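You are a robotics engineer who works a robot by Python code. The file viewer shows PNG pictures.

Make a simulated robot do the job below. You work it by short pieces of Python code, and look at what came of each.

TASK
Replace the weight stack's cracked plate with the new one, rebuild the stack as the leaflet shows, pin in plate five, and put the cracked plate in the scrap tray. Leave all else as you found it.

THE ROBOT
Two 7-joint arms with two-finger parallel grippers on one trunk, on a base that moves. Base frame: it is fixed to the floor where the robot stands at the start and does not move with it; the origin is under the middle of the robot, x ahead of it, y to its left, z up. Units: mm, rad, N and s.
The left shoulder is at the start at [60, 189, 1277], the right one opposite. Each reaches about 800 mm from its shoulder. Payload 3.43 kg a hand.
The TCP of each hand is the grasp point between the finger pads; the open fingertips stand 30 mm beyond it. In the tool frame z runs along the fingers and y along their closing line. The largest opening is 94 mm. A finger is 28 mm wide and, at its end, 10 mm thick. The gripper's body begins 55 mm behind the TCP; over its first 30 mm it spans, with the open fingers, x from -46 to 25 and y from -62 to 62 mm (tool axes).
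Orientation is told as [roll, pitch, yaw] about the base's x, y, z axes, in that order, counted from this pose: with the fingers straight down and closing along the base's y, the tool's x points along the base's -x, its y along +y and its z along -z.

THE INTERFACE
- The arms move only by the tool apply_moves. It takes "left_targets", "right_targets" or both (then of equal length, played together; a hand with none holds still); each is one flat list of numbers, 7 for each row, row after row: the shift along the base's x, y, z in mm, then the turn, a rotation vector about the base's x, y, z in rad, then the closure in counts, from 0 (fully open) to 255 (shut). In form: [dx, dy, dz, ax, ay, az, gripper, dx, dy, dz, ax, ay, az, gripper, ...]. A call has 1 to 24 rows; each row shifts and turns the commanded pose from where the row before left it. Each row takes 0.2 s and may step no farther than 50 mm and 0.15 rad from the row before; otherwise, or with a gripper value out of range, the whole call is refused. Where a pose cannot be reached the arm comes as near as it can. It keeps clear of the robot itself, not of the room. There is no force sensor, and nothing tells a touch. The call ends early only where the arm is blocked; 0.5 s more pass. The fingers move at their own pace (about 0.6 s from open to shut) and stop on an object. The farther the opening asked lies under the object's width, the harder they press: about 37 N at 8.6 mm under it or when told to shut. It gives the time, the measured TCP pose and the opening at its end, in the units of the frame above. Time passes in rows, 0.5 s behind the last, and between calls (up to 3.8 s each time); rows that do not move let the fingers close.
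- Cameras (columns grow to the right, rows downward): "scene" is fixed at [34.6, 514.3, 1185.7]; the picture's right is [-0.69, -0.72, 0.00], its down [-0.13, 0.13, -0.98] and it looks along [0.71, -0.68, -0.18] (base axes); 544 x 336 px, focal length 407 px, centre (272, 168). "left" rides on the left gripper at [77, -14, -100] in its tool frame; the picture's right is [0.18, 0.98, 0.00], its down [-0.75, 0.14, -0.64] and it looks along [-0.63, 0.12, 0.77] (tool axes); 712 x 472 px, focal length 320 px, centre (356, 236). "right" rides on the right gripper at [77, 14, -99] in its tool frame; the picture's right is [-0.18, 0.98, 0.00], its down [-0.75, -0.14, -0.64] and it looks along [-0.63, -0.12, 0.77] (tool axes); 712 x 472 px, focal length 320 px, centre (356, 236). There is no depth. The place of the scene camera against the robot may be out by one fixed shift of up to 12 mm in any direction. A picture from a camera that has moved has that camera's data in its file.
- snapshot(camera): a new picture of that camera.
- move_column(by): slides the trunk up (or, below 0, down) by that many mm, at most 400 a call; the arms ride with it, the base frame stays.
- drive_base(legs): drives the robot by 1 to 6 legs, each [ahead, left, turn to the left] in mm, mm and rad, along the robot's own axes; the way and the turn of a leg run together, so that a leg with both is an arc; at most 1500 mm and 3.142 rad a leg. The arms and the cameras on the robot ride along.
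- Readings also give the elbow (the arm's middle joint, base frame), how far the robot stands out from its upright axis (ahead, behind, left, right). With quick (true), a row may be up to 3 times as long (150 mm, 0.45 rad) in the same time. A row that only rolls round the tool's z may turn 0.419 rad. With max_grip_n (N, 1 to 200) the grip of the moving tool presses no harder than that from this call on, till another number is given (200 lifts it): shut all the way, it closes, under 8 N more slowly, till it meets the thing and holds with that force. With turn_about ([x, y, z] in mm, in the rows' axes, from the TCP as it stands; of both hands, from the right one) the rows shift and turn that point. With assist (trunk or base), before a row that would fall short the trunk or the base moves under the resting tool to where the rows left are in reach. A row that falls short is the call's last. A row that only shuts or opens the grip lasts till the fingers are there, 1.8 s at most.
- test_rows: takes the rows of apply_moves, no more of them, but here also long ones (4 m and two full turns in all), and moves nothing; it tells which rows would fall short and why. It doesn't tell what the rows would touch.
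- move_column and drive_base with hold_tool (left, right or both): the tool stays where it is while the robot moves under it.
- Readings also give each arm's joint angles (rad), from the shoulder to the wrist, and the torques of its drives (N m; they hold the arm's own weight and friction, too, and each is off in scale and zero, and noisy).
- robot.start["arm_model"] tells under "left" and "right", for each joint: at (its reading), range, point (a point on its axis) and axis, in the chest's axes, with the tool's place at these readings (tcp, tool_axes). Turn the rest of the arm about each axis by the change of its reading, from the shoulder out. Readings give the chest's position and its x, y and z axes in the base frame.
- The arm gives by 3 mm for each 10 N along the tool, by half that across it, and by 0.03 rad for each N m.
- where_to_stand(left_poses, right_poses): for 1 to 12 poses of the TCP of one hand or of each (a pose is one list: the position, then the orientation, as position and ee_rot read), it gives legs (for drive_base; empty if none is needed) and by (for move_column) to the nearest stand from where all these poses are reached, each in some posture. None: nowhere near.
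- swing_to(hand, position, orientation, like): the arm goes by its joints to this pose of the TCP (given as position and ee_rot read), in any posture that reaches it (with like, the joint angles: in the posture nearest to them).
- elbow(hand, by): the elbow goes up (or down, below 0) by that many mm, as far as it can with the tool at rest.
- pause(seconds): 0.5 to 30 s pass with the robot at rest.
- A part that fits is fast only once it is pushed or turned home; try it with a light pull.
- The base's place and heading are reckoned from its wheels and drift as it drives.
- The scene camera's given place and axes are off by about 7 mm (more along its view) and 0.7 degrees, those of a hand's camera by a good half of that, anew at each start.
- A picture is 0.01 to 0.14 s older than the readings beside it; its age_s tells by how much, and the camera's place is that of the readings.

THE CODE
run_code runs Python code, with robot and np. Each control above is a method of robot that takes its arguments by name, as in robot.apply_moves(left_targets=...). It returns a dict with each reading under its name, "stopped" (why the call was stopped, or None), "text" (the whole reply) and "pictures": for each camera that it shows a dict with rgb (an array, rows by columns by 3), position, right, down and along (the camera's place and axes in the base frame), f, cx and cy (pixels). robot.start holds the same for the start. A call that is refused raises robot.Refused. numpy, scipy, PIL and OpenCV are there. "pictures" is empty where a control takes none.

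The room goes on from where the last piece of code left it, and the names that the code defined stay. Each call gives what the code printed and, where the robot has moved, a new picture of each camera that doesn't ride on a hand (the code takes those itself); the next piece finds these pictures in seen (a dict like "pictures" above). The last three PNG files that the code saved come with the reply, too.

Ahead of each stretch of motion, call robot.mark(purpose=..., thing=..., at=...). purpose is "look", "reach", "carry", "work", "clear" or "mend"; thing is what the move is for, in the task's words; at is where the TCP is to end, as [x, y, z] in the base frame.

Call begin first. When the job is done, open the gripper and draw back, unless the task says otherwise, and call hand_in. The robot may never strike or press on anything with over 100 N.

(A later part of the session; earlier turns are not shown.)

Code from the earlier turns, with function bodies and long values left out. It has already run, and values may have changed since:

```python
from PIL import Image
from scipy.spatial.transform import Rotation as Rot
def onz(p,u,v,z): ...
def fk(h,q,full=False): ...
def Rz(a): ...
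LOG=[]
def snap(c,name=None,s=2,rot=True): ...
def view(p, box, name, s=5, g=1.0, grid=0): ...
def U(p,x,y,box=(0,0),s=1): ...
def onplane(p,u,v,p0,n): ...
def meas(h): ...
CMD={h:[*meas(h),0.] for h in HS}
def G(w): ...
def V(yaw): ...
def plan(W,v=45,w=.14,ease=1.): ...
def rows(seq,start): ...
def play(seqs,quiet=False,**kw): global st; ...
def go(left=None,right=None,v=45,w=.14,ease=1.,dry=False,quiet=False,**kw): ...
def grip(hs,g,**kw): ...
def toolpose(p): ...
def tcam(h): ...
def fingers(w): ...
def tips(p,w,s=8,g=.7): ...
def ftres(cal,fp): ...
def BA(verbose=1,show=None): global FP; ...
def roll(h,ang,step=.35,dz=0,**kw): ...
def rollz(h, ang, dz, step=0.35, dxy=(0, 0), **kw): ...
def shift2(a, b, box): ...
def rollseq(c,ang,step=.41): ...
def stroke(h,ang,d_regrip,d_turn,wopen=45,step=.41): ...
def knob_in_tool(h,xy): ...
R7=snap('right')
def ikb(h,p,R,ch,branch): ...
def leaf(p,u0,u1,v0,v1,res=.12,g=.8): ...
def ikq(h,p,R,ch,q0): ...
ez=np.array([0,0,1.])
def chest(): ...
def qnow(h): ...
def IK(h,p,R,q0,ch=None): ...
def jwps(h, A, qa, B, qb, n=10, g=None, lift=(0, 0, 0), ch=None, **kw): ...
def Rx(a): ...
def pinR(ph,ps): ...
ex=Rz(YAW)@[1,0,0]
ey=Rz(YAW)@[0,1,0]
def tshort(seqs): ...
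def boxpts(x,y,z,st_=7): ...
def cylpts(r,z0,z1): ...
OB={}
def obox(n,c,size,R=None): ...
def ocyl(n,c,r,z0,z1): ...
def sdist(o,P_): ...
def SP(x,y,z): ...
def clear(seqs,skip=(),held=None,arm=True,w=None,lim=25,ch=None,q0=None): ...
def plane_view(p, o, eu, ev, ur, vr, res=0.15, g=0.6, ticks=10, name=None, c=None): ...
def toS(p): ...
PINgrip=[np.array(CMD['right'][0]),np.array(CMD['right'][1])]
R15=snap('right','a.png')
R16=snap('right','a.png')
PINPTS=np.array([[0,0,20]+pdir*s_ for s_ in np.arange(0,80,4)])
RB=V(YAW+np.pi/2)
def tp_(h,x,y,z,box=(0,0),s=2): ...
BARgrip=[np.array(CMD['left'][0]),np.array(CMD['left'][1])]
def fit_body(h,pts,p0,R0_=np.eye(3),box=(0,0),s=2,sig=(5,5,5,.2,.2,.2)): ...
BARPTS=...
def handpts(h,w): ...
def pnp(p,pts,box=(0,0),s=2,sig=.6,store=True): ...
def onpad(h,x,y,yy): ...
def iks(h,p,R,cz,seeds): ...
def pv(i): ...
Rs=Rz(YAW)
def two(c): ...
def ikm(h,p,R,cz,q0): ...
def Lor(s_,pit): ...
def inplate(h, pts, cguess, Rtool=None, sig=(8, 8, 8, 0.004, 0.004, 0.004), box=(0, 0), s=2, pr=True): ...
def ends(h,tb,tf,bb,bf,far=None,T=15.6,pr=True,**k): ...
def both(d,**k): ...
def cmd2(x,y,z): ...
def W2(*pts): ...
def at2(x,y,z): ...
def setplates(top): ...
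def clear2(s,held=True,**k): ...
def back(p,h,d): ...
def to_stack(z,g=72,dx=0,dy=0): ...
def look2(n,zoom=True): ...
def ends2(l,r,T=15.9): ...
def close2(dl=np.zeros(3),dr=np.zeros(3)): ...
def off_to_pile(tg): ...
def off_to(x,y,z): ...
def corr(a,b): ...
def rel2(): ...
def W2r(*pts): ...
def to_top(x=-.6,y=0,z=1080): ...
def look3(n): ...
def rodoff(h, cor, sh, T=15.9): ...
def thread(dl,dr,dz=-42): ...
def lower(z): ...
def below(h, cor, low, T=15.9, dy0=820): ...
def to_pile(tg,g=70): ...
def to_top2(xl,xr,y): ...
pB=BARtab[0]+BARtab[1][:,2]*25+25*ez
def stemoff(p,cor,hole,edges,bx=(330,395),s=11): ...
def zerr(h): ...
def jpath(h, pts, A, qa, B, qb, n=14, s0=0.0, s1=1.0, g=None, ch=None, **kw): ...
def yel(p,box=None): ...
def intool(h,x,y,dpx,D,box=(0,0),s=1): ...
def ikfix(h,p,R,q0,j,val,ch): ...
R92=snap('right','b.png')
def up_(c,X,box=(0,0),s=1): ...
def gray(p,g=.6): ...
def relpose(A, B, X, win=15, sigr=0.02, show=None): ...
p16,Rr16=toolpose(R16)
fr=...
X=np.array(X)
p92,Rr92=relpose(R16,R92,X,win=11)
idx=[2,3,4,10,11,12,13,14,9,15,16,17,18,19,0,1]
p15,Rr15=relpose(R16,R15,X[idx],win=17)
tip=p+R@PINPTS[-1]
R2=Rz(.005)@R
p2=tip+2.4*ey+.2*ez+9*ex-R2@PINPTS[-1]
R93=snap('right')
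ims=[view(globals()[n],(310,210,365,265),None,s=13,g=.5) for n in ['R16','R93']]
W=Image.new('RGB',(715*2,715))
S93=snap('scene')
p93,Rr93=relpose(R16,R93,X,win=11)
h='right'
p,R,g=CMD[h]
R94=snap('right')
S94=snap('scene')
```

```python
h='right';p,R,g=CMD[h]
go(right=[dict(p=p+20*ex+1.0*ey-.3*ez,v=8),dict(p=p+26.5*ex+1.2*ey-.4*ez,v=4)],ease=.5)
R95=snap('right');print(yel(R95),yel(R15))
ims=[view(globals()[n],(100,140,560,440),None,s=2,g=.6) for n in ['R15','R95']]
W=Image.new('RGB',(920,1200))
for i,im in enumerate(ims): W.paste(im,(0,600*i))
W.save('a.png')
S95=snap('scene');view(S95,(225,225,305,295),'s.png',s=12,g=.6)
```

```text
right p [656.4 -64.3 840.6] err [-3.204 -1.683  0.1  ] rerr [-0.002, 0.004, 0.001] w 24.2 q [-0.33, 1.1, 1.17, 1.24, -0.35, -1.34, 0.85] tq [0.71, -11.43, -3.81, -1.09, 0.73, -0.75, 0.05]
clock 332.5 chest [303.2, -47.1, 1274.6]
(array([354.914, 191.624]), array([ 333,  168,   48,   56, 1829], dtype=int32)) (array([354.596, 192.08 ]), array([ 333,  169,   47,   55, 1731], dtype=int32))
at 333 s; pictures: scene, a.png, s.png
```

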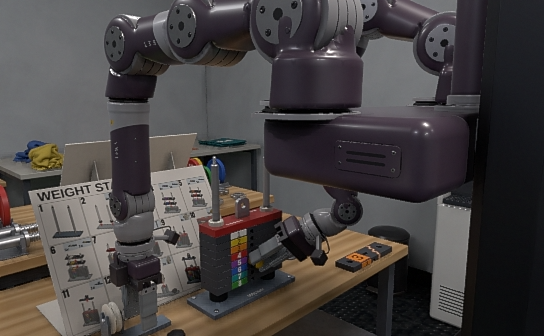

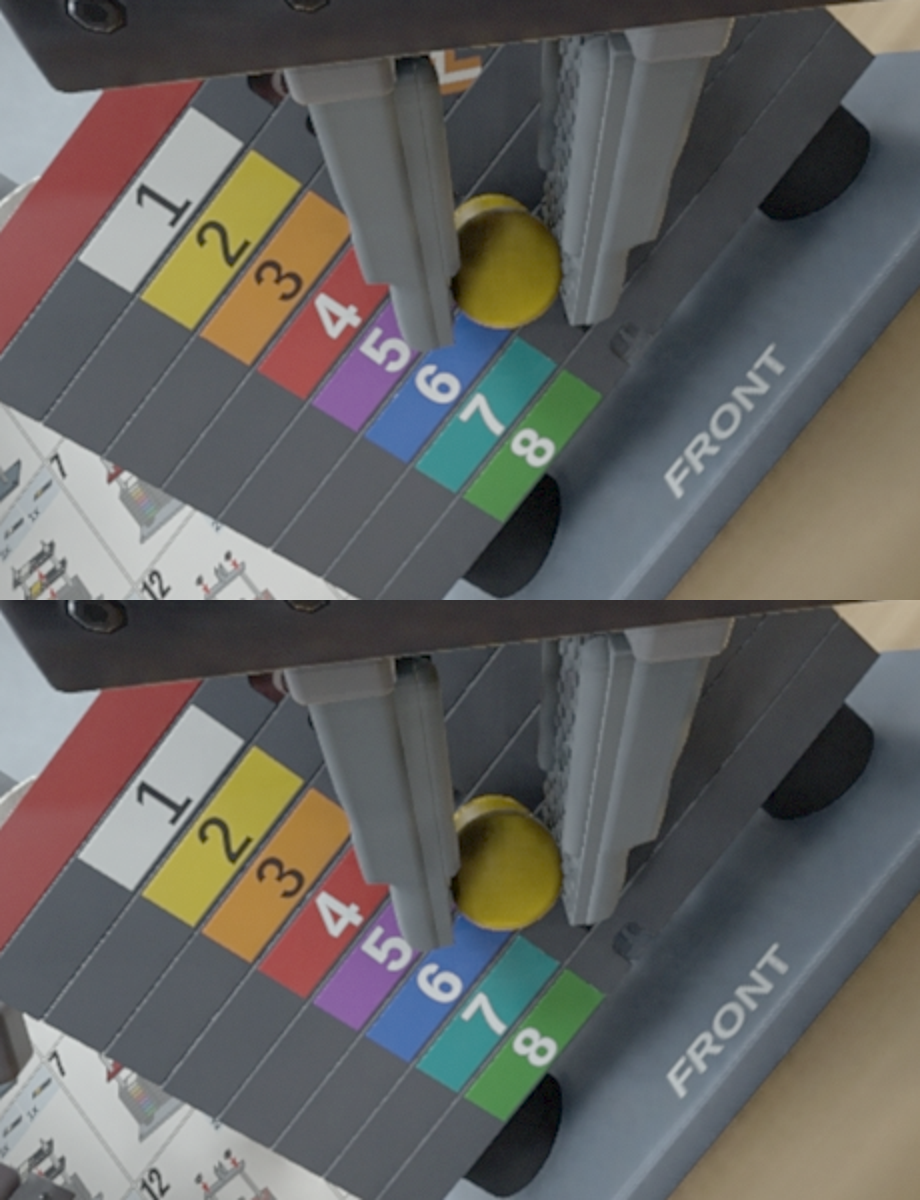

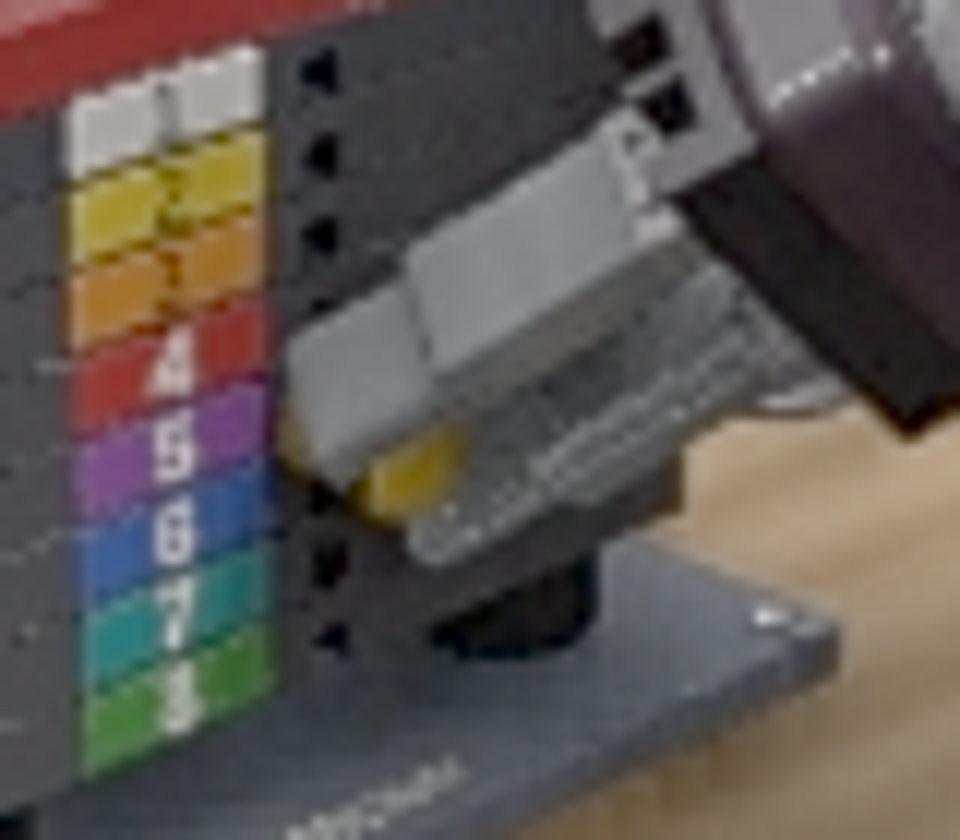

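```python
L81=snap('left')
names=['L15','L16','L17','L20','L21','L22','L80','L81']
for n in names:
    p=globals()[n]; print(n,p['tcp'],p['rpy'],p['w'],np.round(p['q'],2))
print(BARgrip,pB,RB); print(BARPTS.min(0),BARPTS.max(0))
ims=[view(globals()[n],(0,0,712,472),None,s=1,g=.8) for n in names]
W=Image.new('RGB',(712*2,472*4))
for i,im in enumerate(ims): W.paste(im,(712*(i%2),472*(i//2)))
W.save('a.png')
ims=[view(globals()[n],(156,100,556,400),None,s=1.8,g=.8) for n in ['R7','R8','L12','L13']]
W=Image.new('RGB',(720*2,540*2))
for i,im in enumerate(ims): W.paste(im,(720*(i%2),540*(i//2)))
W.save('b.png')
for n in ['R7','R8','L12','L13']:
    p=globals()[n]; print(n,p['tcp'],p['rpy'],p['w'],np.round(p['q'],2))
```

```text
L15 [ 719.   -91.2 1080.2] [ 0.003 -0.005  1.607] 53.7 [-0.57  0.57  0.34  1.57 -0.    0.66  2.18]
L16 [ 720.5  -91.6 1083. ] [ 0.    -0.002  1.605] 35.9 [-0.57  0.57  0.34  1.57 -0.    0.65  2.18]
L17 [ 718.3  -91.4 1105.1] [0.    0.007 1.605] 35.9 [-0.57  0.52  0.32  1.59  0.01  0.7   2.17]
L20 [729.7 201.3 771.6] [-0.005 -0.07   1.601] 35.9 [ 0.13  1.29  0.57  1.14 -0.48  0.15  1.95]
L21 [729.8 201.4 771.6] [-0.005 -0.07   1.603] 35.9 [ 0.13  1.29  0.57  1.13 -0.48  0.15  1.96]
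L22 [729.1 200.9 770.6] [ 0.002 -0.062  1.601] 51.5 [ 0.13  1.32  0.53  1.15 -0.43  0.15  1.9 ]
L80 [728.8 198.1 795.4] [ 0.003 -0.002  1.603] 55.6 [ 0.16  1.56 -0.13  1.66 -0.03  0.05  1.48]
L81 [727.7 197.  795.3] [ 0.002 -0.002  1.603] 55.6 [ 0.16  1.54 -0.13  1.68 -0.03  0.05  1.48]
[array([ 722.756,  -92.475, 1081.   ]), array([[ 0.033, -0.999,  0.   ],
       [-0.999, -0.033, -0.   ],
       [ 0.   ,  0.   , -1.   ]])] [730.946 201.623 769.553] [[ 0.033 -0.999  0.   ]
 [-0.999 -0.033  0.   ]
 [ 0.     0.    -1.   ]]
[-140.     -53.22   -34.893] [60. 18. 34.]
R7 [ 814.4 -360.1  777.7] [-0.001 -0.004  0.041] 31.7 [ 0.27  1.57  0.29  0.74  0.    0.53 -0.31]
R8 [ 814.7 -359.8  777.6] [-0.001 -0.002  0.041] 47.6 [ 0.27  1.58  0.29  0.74  0.    0.54 -0.31]
L12 [652.6 165.8 773.5] [0.001 0.001 2.9  ] 32.0 [0.09 1.03 1.06 1.05 0.04 0.   2.78]
L13 [652.6 165.9 773.7] [ 0.001 -0.001  2.9  ] 48.0 [0.09 1.03 1.06 1.05 0.04 0.   2.78]
at 333 s; pictures: a.png, b.png
```

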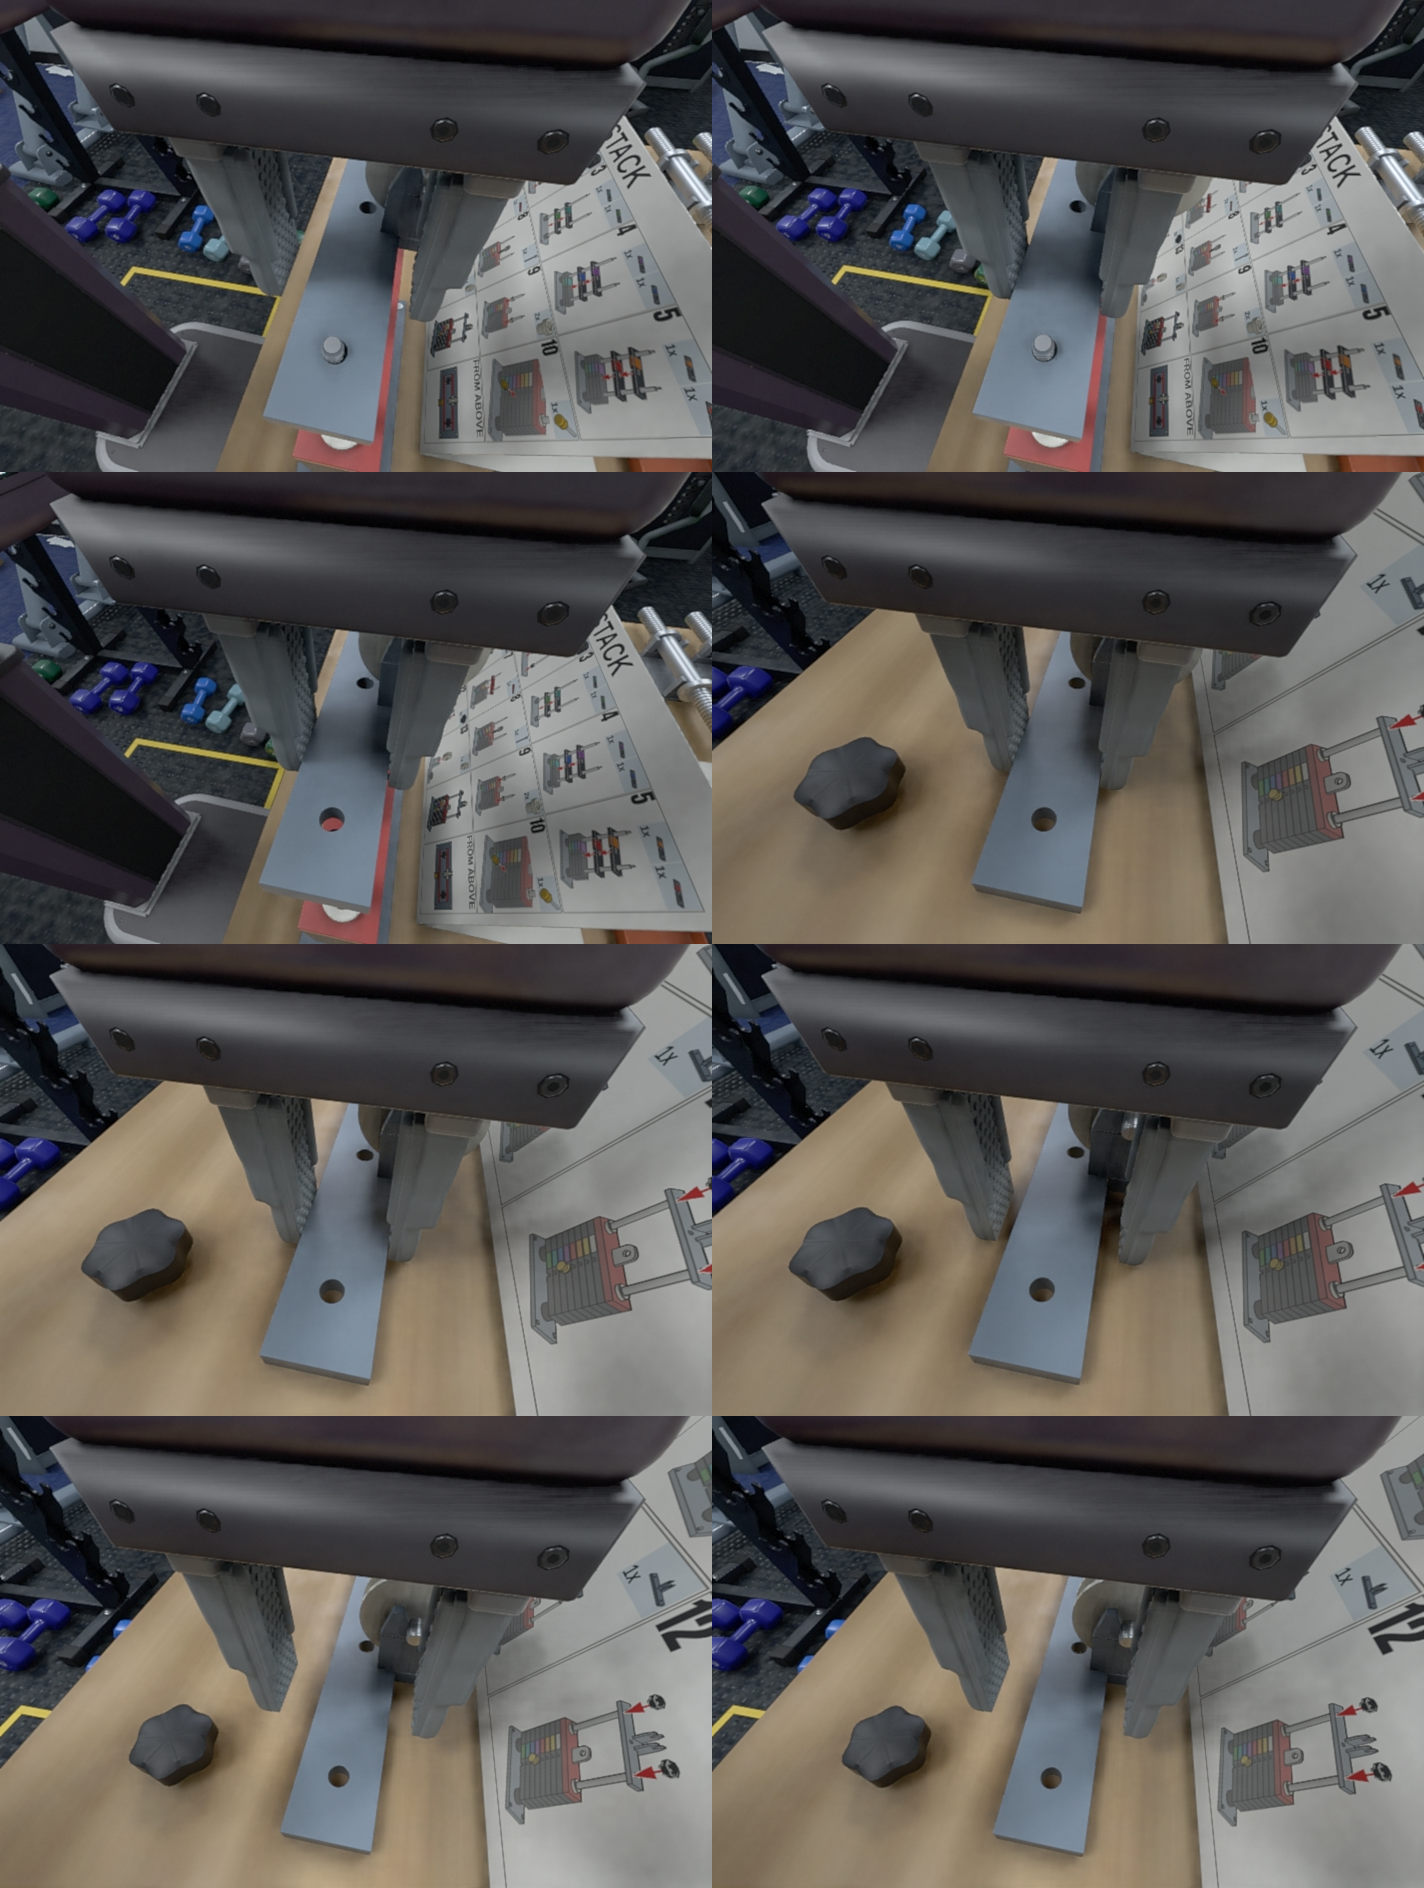

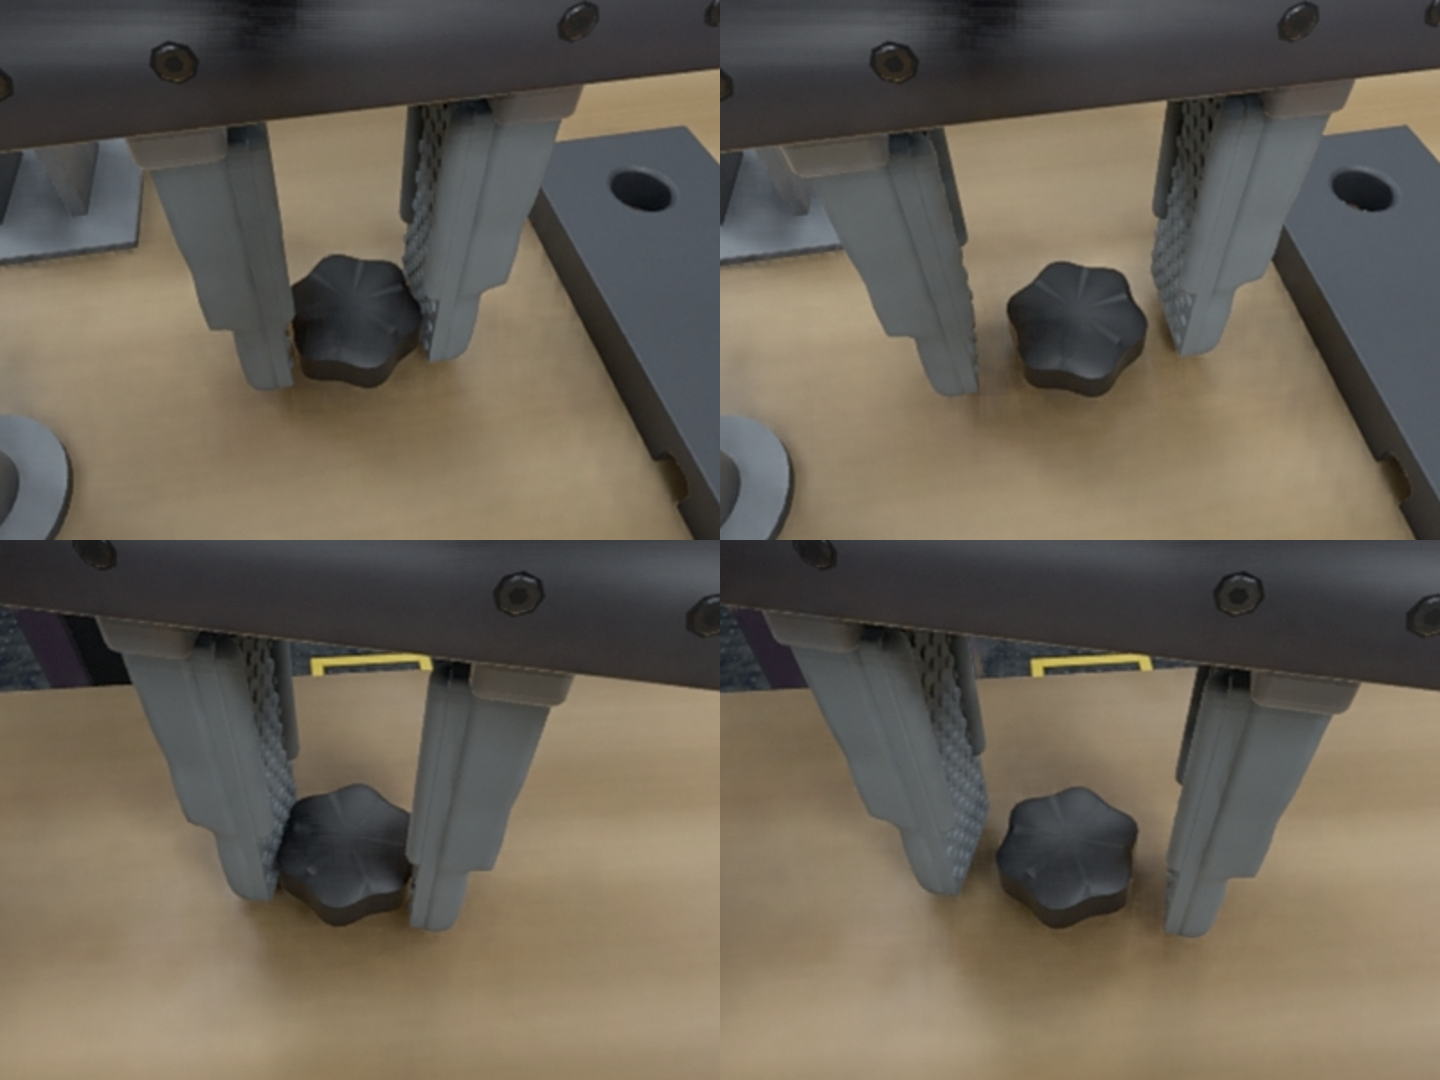

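```python
ims=[view(globals()[n],(240,180,420,460),None,s=4,g=.8) for n in ['L81','L16']]
W=Image.new('RGB',(720*2,1120))
for i,im in enumerate(ims): W.paste(im,(720*i,0))
W.save('a.png')
ims=[view(globals()[n],(240,180,420,460),None,s=4,g=.8) for n in ['L17','L21']]
W=Image.new('RGB',(720*2,1120))
for i,im in enumerate(ims): W.paste(im,(720*i,0))
W.save('b.png')
```

```text
at 333 s; pictures: a.png, b.png
```

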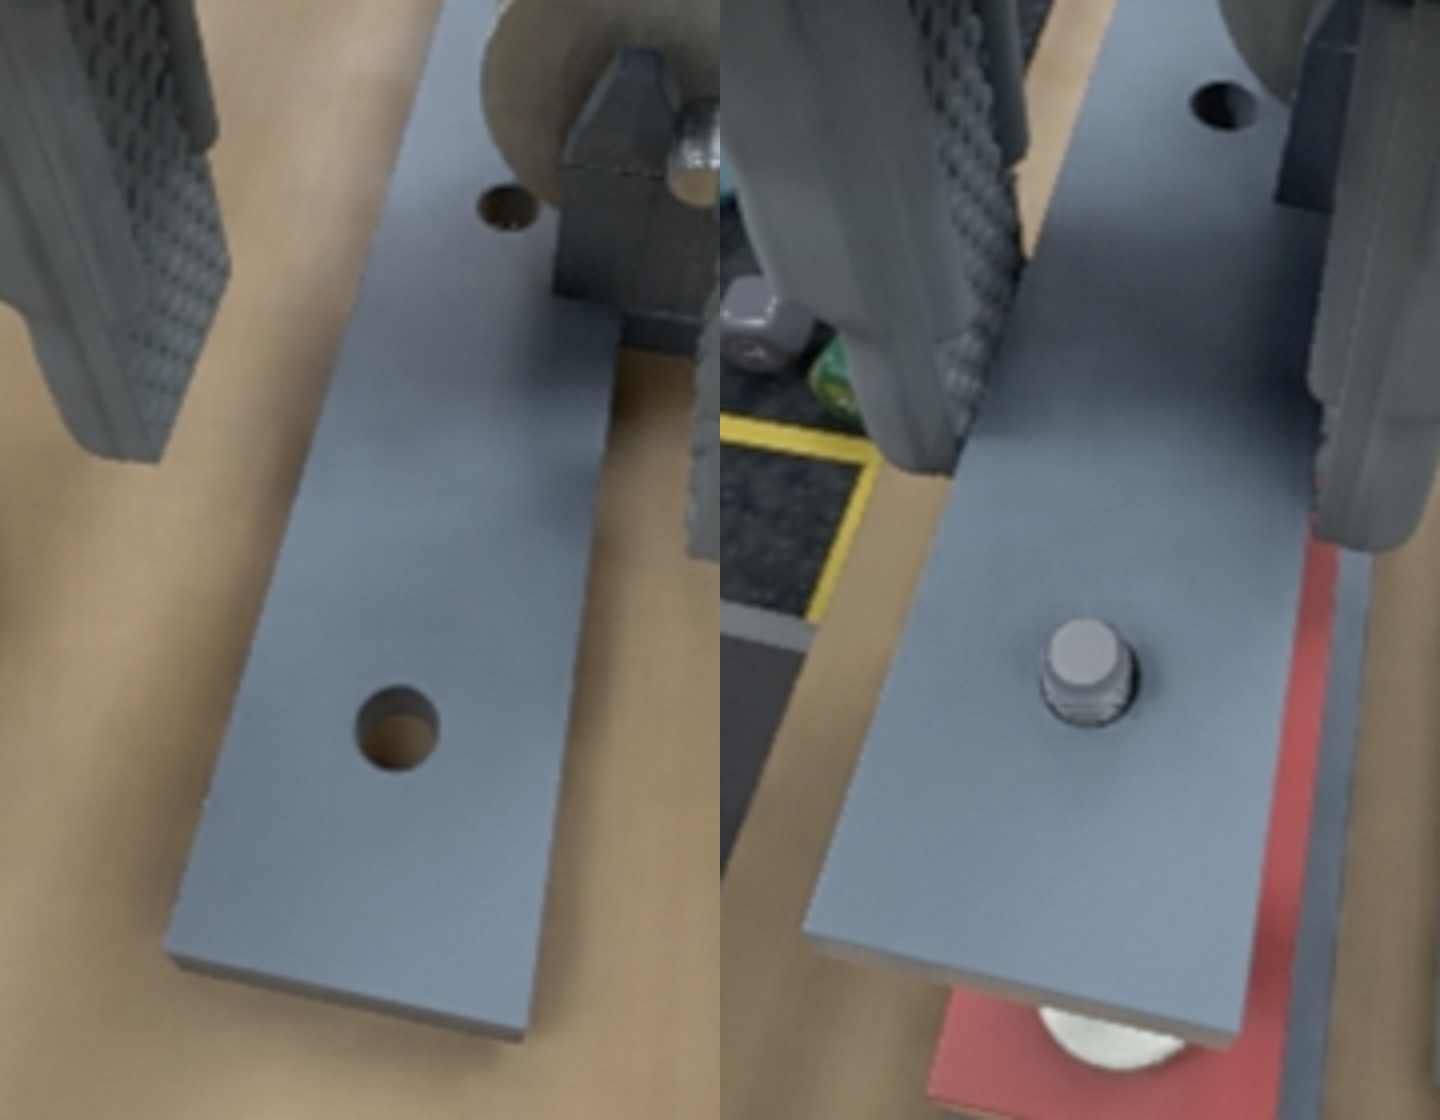

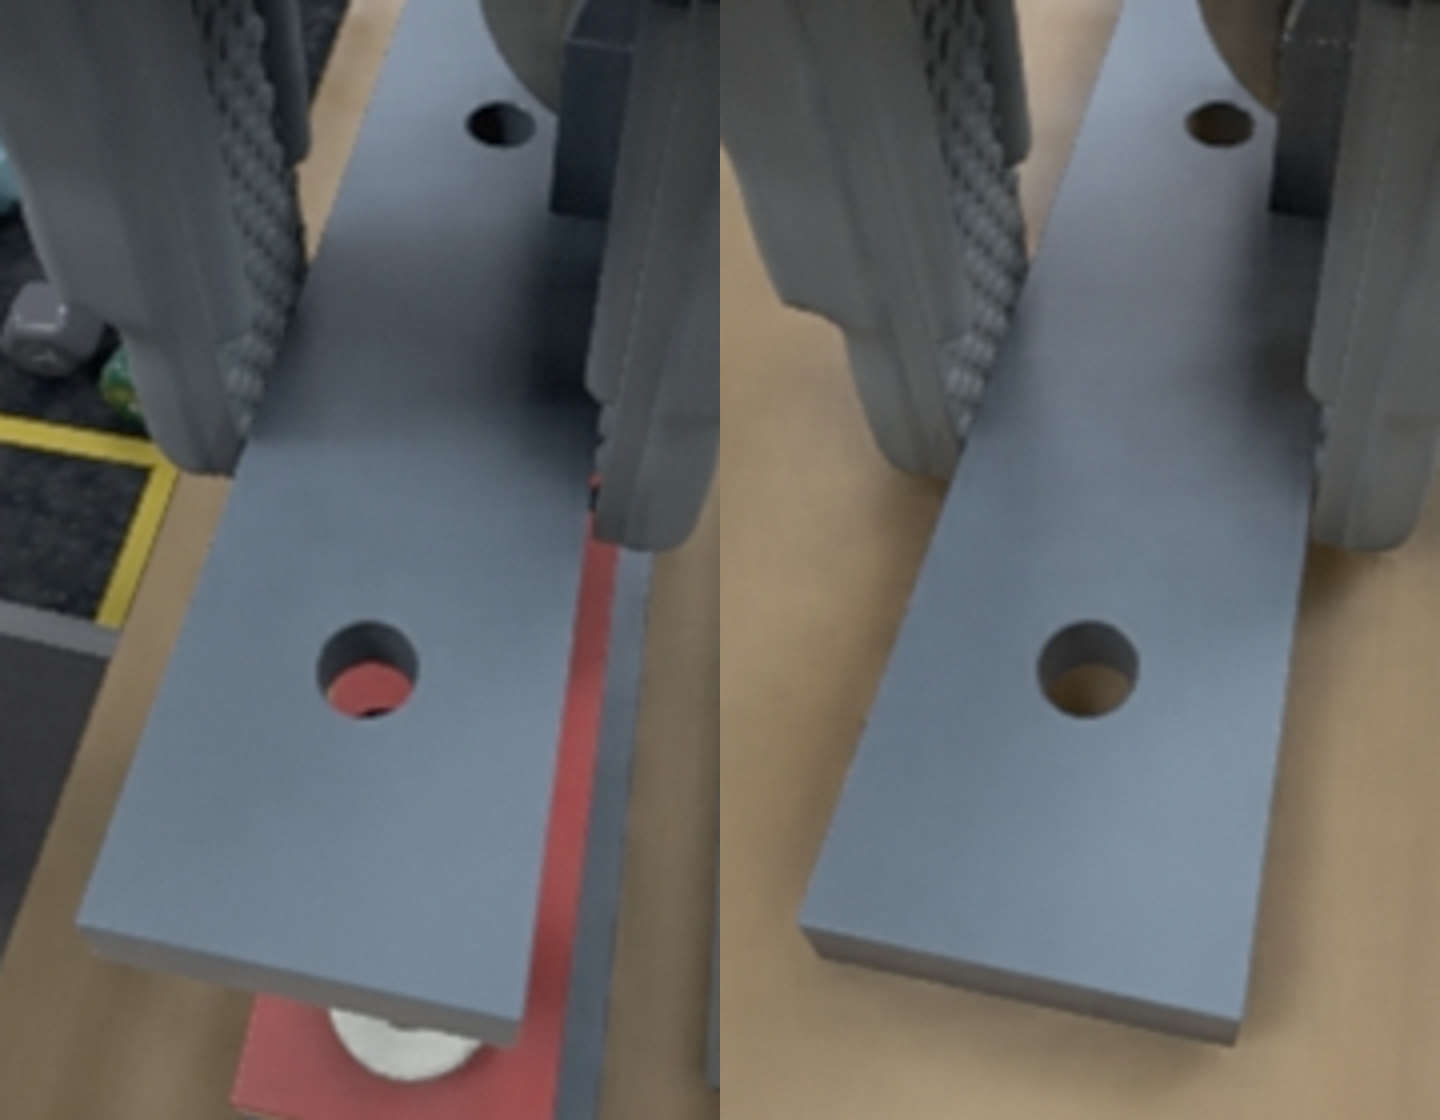

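```python
BM=[(0,-75,0),(-18,-100,0),(18,-100,0),(0,0,0)]
def barfit(px,zg=22,box=(240,180),s=4,sig=(8,8,20,.2,.2,.2),M=BM):
    # bar frame = stack axes; tool frame at RB
    R0_=RB.T@Rs;p0=RB.T@(39.5*ey-zg*ez)
    p,rv,res=fit_body('left',list(zip(M,px)),p0,R0_,box,s,sig)
    Rb=Rot.from_rotvec(rv).as_matrix()@R0_
    return p,Rb,res
def showbar(nm,p,Rb,res):
    print(nm,'TCP in bar frame',-Rb.T@p,'bar rot vs nominal (stack axes)',Rs.T@RB@Rot.from_matrix(Rb@(RB.T@Rs).T).as_rotvec(),'res %.2f'%res)
D={'L81':([(398,728),(165,952),(527,1031),(508,208)],47),'L16':([(370,678),(85,932),(520,1033),(504,106)],22),'L17':([(368,669),(77,922),(521,1021),(501,125)],22),'L21':([(368,669),(79,924),(522,1022),(500,125)],22)}
BF={}
for n,(px,zg) in D.items(): BF[n]=barfit(px,zg);showbar(n,*BF[n])
p,R=toolpose(L81);print(p+R@BF['L81'][0]);print(CMD['left'][0],meas('left')[0])
print([np.round(onz(*U(L81,x,y,(240,180),4),748.5),1) for x,y in D['L81'][0]])
```

```text
L81 TCP in bar frame [ -1.086 -43.865  47.093] bar rot vs nominal (stack axes) [ 0.006 -0.    -0.   ] res 0.31
L16 TCP in bar frame [ -1.885 -40.755  23.089] bar rot vs nominal (stack axes) [ 0.007  0.077 -0.003] res 0.26
L17 TCP in bar frame [ -0.481 -42.554  23.897] bar rot vs nominal (stack axes) [-0.062  0.026 -0.002] res 0.16
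L21 TCP in bar frame [ -0.418 -42.48   23.98 ] bar rot vs nominal (stack axes) [-0.06   0.025  0.   ] res 0.27
[728.231 242.686 749.632]
[731.111 196.626 795.553] [727.7 197.  795.3]
[array([727.3, 167.8, 748.5]), array([709.6, 141.1, 748.5]), array([746.9, 142.2, 748.5]), array([724.5, 246.6, 748.5])]
at 333 s; pictures: none, as the robot has not moved
```

```python
OB['pinin']=('b',SP(-42,0,829.4),np.array([13,12,12.]),Rs)
h='right';p0,R0_,g0=CMD[h]
RK=V(1.083);pKpre=np.array([817,-361.5,808.])
qb=IK(h,pKpre,RK,np.array([0.27,1.5,0.29,0.8,0,0.53,-1.35]));print(qb)
pb=p0-16*ex-22*R0_[:,2];qa=IK(h,pb,R0_,qnow(h))
pts=[pb,[622,-125,872],[645,-215,885],[725,-310,878],[800,-355,845],pKpre]
WR=[dict(p=pb,R=R0_,g=G(48),r=8,v=25)]+jpath(h,pts,R0_,qa,RK,qb,n=16,s0=0,s1=.92,g=G(50),w=.22,v=50)
CMD[h][2]=G(46);sR=plan({h:WR},50,.22,1.5);CMD[h][2]=g0
clear(sR,w=50,lim=30)
q=qnow(h)
for k in sR[h]:
    q=IK(h,k[0],k[1],q);P_=fk(h,q,True)[2]+chest();print(np.round(k[0]),np.round(q,2),np.round(P_[4]),np.round(P_[5]))
print(robot.test_rows(right_targets=rows(sR[h],CMD[h]))['text'])
```

```text
[ 0.27   1.448  0.318  0.853 -0.     0.523 -1.353]
right 13 rows; near: {'finger/pinin': (6.8, 2), 'finger/plates': (7.4, 1), 'finger/knobR': (21.9, 13)} ik 0.0 [0.27, 1.39, 0.49, 0.69, -0.0, 0.57, -1.35]
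[653. -65. 843.] [-0.33  1.1   1.18  1.25 -0.35 -1.35  0.84] [ 590. -159. 1125.] [ 525. -181.  954.]
[635. -73. 850.] [-0.31  1.07  1.22  1.29 -0.36 -1.41  0.82] [ 581. -165. 1128.] [ 507. -189.  961.]
[625. -97. 862.] [-0.26  0.97  1.26  1.4  -0.34 -1.38  0.63] [ 580. -179. 1147.] [ 497. -200.  985.]
[ 622. -128.  873.] [-0.17  0.86  1.28  1.51 -0.33 -1.3   0.39] [ 584. -199. 1172.] [ 497. -213. 1010.]
[ 626. -162.  880.] [-0.06  0.77  1.26  1.59 -0.31 -1.18  0.15] [ 590. -223. 1195.] [ 505. -228. 1032.]
[ 638. -198.  884.] [ 0.05  0.7   1.22  1.64 -0.29 -1.03 -0.09] [ 599. -247. 1217.] [ 525. -243. 1049.]
[ 656. -234.  885.] [ 0.12  0.66  1.14  1.65 -0.25 -0.82 -0.31] [ 611. -267. 1238.] [ 556. -260. 1062.]
[ 681. -269.  884.] [ 0.17  0.66  1.05  1.59 -0.2  -0.57 -0.54] [ 628. -282. 1253.] [ 599. -277. 1071.]
[ 714. -301.  880.] [ 0.21  0.72  0.94  1.46 -0.16 -0.28 -0.75] [ 651. -297. 1259.] [ 654. -298. 1076.]
[ 752. -328.  873.] [ 0.24  0.79  0.93  1.18  0.08  0.06 -1.16] [ 672. -310. 1253.] [ 715. -320. 1074.]
[ 789. -350.  855.] [ 0.26  1.04  0.72  0.96 -0.02  0.36 -1.24] [ 704. -326. 1227.] [ 777. -345. 1059.]
[ 812. -360.  822.] [ 0.27  1.31  0.54  0.75 -0.    0.54 -1.35] [ 720. -334. 1184.] [ 812. -360. 1027.]
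[ 817. -362.  808.] [ 0.27  1.39  0.49  0.69 -0.    0.57 -1.35] [ 721. -335. 1168.] [ 817. -361. 1013.]
every row is in reach
at 333 s; pictures: scene
```

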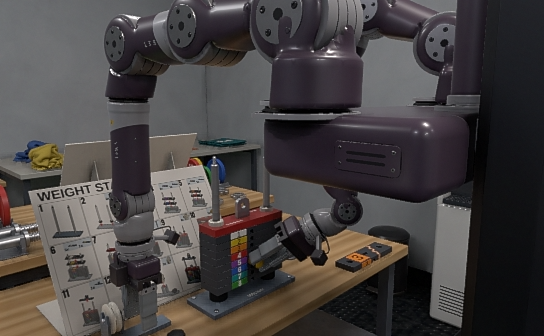

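```python
h='right';p0,R0_,g0=CMD[h]
pb=p0-20*ex-18*R0_[:,2];qa=IK(h,pb,R0_,qnow(h))
pts=[pb,[625,-125,852],[652,-215,852],[728,-315,850],[800,-357,832],pKpre]
WR=[dict(p=pb,R=R0_,g=G(48),r=8,v=25)]+jpath(h,pts,R0_,qa,RK,qb,n=16,s0=0,s1=.92,g=G(50),w=.2,v=48)
CMD[h][2]=G(46);sR=plan({h:WR},50,.2,1.5);CMD[h][2]=g0
clear(sR,w=50,lim=30)
pl,Rl,gl=CMD['left'];pBg=pl+1.1*ex+3.4*ey-25*ez
N=len(sR[h]);sL=plan({'left':[dict(p=pl+1.1*ex+3.0*ey-12*ez,v=7),dict(p=pBg,v=6,g=G(52))]},ease=1)['left'];sL=[list(CMD['left'])]*(N-len(sL))+sL
robot.mark(purpose='clear',thing='pin',at=[float(x) for x in pb])
grip(h,G(46),quiet=True)
R96=snap('right')
robot.mark(purpose='reach',thing='crossbar and right knob',at=[float(x) for x in pBg])
play({'right':sR[h],'left':sL},quick=True)
R97=snap('right','b.png');L82=snap('left');view(L82,(240,180,420,460),'a.png',s=4,g=.8)
snap('scene','s.png');
```

```text
right 13 rows; near: {'finger/plates': (4.7, 1), 'finger/pinin': (6.7, 1), 'finger/knobR': (21.9, 13)} ik 0.0 [0.27, 1.41, 0.44, 0.74, -0.0, 0.55, -1.35]
right p [ 817.  -363.2  807.8] err [ 0.  -1.7 -0.2] rerr [-0.0, -0.001, -0.001] w 50.1 q [0.27, 1.67, -0.13, 1.14, 0.0, 0.47, -1.36] tq [-0.47, -16.64, -6.31, -2.58, -0.14, 0.0, 0.0]
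left p [729.5 202.1 768.9] err [-2.599  2.04  -1.653] rerr [0.001, 0.008, -0.002] w 52.5 q [0.17, 1.65, -0.13, 1.55, -0.02, 0.08, 1.46] tq [-0.36, -9.51, -5.46, -1.82, 0.0, -0.01, 0.0]
clock 337.8 chest [303.4, -47.7, 1284.0]
at 338 s; pictures: scene, b.png, a.png, s.png
```

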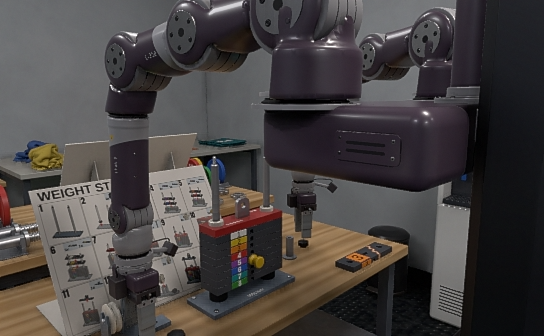

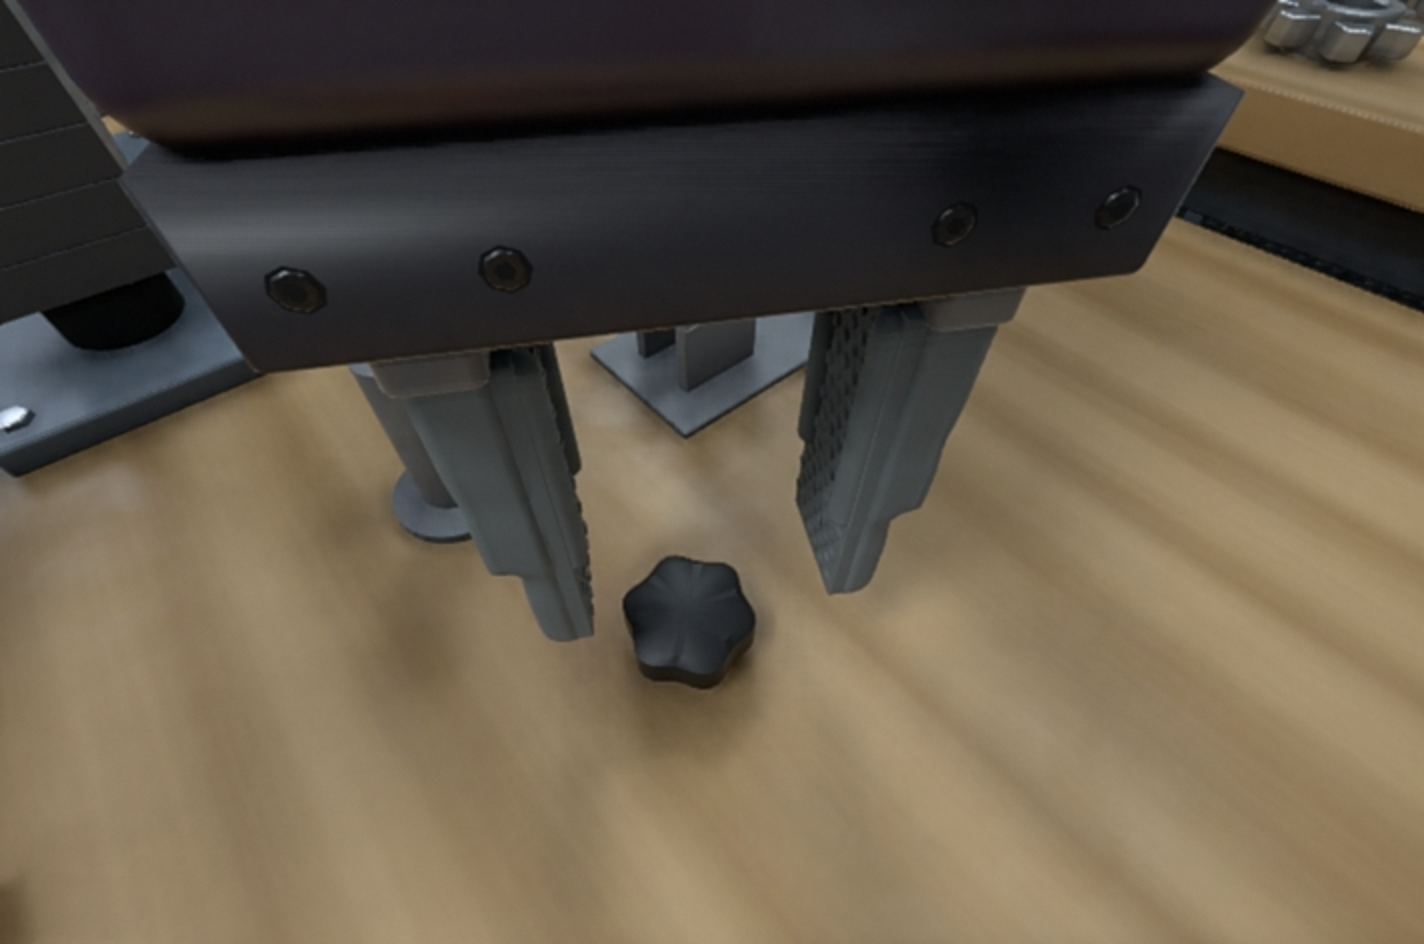

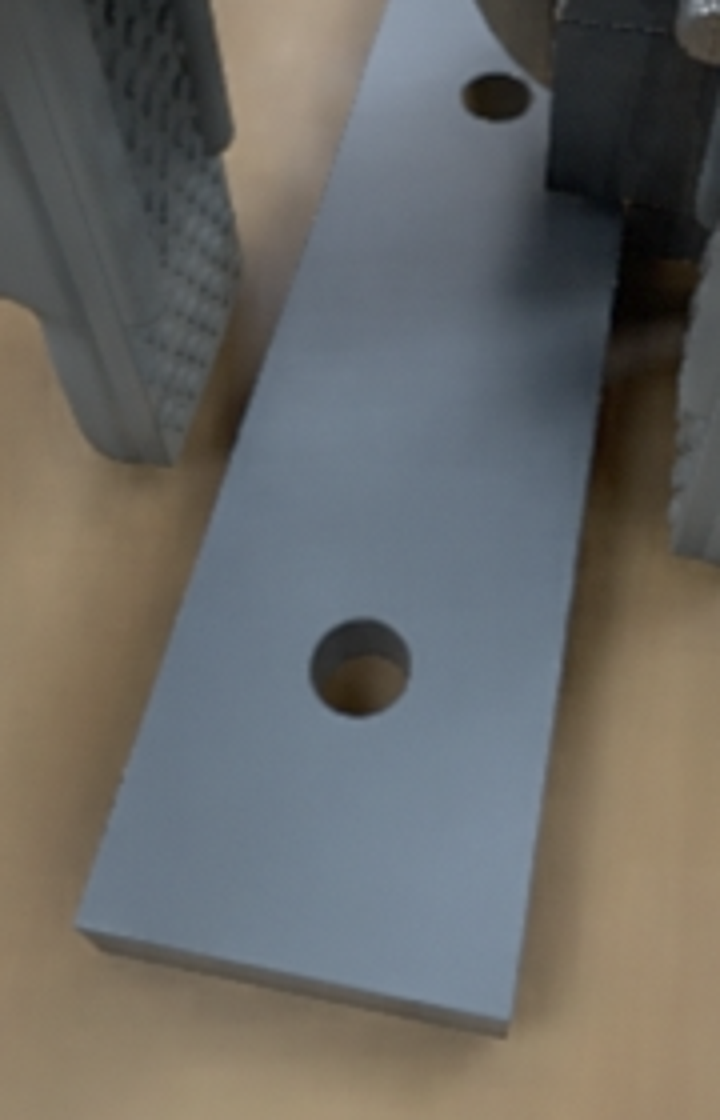

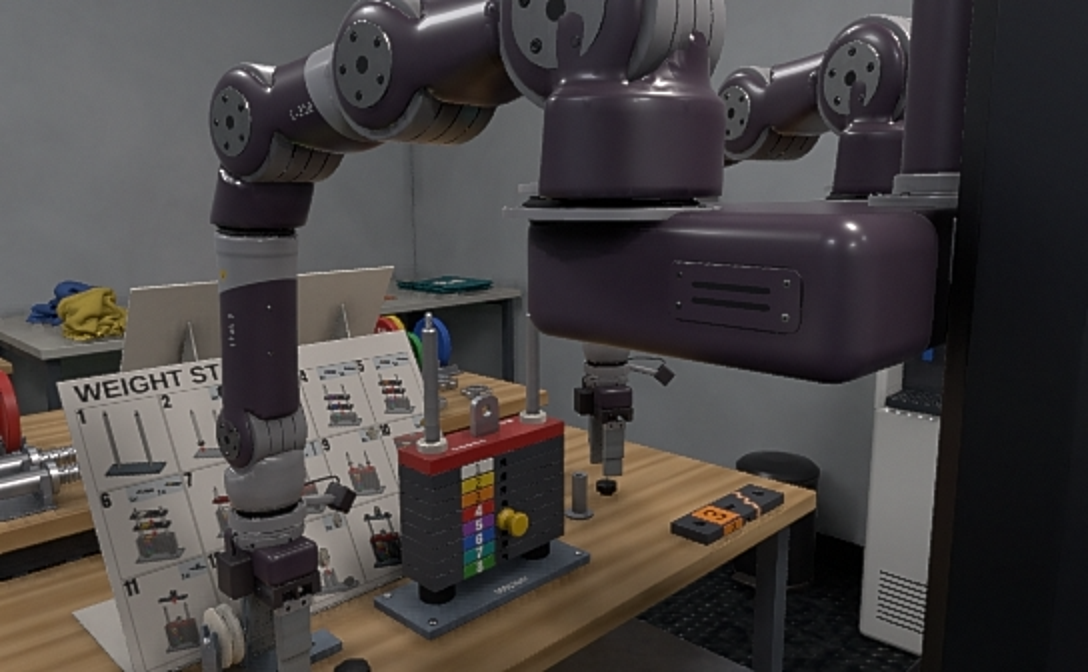

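```python
showbar('L82',*barfit([(360,667),(77,928),(510,1021),(496,97)]))
def toolplane(h,x,y,z,box=(0,0),s=1):
    c=tcam(h);u=712-box[0]-x/s;v=472-box[1]-y/s;d=c['along']+c['right']*(u-c['cx'])/c['f']+c['down']*(v-c['cy'])/c['f']
    return c['position']+d*(z-c['position'][2])/d[2]
ims=[view(globals()[n],(290,220,410,360),None,s=4,g=.6) for n in ['R7','R8','R97']]
W=Image.new('RGB',(480*3,560))
for i,im in enumerate(ims): W.paste(im,(480*i,0))
W.save('a.png')
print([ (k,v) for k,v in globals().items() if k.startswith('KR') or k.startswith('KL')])
print([ (i,p['hand'],np.round(p['tcp']).tolist(),round(p['rpy'][2],2),p['w']) for i,p in enumerate(LOG) if p['hand']!='scene' and p['tcp'][2]>1085 and p['tcp'][2]<1135])
```

```text
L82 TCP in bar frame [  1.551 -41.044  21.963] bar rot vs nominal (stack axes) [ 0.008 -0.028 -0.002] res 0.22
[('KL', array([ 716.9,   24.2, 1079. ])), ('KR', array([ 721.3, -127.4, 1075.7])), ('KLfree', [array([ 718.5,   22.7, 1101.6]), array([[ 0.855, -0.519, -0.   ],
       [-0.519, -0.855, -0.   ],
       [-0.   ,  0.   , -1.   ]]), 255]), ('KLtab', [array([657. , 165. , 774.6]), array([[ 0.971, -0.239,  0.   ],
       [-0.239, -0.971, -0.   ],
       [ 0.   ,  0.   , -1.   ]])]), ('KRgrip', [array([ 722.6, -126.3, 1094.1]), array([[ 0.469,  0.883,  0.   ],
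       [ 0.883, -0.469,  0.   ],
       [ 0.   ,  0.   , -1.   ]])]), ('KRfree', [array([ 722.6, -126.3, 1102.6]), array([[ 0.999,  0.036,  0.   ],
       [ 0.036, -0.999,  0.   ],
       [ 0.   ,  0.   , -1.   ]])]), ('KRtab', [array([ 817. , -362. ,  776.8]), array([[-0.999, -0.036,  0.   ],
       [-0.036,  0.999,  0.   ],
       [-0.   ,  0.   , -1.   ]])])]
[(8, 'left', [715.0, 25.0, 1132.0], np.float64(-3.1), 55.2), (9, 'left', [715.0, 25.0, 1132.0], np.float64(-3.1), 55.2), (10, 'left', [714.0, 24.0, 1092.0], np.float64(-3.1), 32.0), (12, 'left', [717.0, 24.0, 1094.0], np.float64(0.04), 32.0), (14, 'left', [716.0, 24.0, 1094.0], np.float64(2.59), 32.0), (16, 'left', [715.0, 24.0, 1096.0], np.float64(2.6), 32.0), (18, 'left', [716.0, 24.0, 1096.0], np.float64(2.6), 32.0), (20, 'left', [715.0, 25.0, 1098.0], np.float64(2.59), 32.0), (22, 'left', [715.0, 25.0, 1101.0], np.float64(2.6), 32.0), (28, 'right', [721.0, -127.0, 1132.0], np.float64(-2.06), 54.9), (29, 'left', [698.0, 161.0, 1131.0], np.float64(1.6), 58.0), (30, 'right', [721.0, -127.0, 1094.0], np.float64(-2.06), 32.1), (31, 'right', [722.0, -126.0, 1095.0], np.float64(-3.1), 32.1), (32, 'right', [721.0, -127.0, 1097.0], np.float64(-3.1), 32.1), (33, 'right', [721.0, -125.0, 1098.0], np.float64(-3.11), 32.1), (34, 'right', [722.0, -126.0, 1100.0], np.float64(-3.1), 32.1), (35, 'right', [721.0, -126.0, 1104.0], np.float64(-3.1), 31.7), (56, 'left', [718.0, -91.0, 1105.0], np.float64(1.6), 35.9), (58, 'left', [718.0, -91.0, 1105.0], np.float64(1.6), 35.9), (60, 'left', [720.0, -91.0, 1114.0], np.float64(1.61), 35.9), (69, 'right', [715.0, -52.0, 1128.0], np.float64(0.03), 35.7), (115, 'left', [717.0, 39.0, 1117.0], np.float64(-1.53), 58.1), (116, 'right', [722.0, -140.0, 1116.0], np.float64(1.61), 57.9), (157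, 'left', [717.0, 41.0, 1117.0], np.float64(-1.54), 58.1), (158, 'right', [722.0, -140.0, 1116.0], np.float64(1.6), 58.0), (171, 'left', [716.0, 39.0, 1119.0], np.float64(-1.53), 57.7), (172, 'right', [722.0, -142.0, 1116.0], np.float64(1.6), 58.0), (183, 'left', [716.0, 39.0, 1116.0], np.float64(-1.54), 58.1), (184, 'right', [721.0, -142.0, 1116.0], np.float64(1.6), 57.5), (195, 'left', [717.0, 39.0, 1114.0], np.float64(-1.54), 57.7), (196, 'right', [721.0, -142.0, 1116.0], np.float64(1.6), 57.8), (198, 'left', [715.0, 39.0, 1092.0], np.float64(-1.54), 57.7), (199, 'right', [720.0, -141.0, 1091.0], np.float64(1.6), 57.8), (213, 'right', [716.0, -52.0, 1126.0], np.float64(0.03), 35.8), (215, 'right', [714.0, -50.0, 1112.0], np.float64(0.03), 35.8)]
at 338 s; pictures: a.png
```

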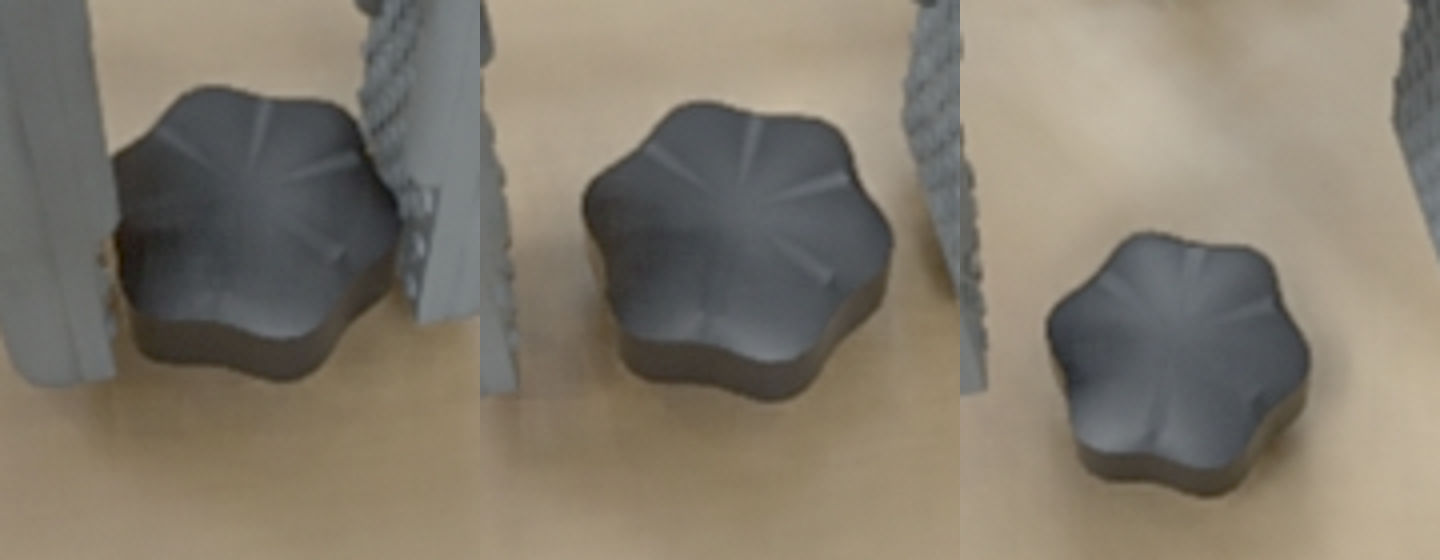

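```python
k7=toolplane('right',245,195,18.5,(290,220),4);k8=toolplane('right',258,210,21,(290,220),4);k97=toolplane('right',218,334,51.3,(290,220),4)
print(k7,k8,k97)
p,R,g=CMD['right'];pk=p+R@(k97-np.array([0,0,18.5]));print(pk)
sR=plan({'right':[dict(p=p+(pk-p)*np.array([1,1,.5]),v=14),dict(p=pk,v=10,g=G(46))]},ease=1)['right']
pl,Rl,gl=CMD['left'];pl=pl-.6*ex
sL=[[pl,Rl,gl]]+[[pl,Rl,255]]*(len(sR)-1)
play({'right':sR,'left':sL})
R98=snap('right');L83=snap('left')
W=Image.new('RGB',(720+480,1120));W.paste(view(L83,(240,180,420,460),None,s=4,g=.8),(0,0));W.paste(view(R98,(290,220,410,360),None,s=4,g=.6),(720,0));W.paste(view(R7,(290,220,410,360),None,s=4,g=.6),(720,560));W.save('a.png')
```

```text
[ 0.824  0.125 18.5  ] [ 1.357 -1.202 21.   ] [-0.658  3.621 51.3  ]
[ 814.11  -359.222  775.2  ]
right p [ 812.2 -361.1  775.7] err [-1.91  -1.878  0.5  ] rerr [-0.0, 0.001, -0.001] w 46.2 q [0.26, 1.78, -0.14, 1.01, -0.0, 0.49, -1.35] tq [-0.22, -15.96, -6.64, -2.9, 0.03, 0.07, -0.05]
left p [727.9 201.6 771.3] err [-3.599  1.56   0.747] rerr [0.002, -0.001, -0.001] w 35.8 q [0.17, 1.65, -0.12, 1.56, -0.03, 0.06, 1.47] tq [-0.26, -10.02, -5.52, -2.37, 0.31, -0.17, -0.05]
clock 339.2 chest [303.2, -47.7, 1284.0]
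at 339 s; pictures: scene, a.png
```

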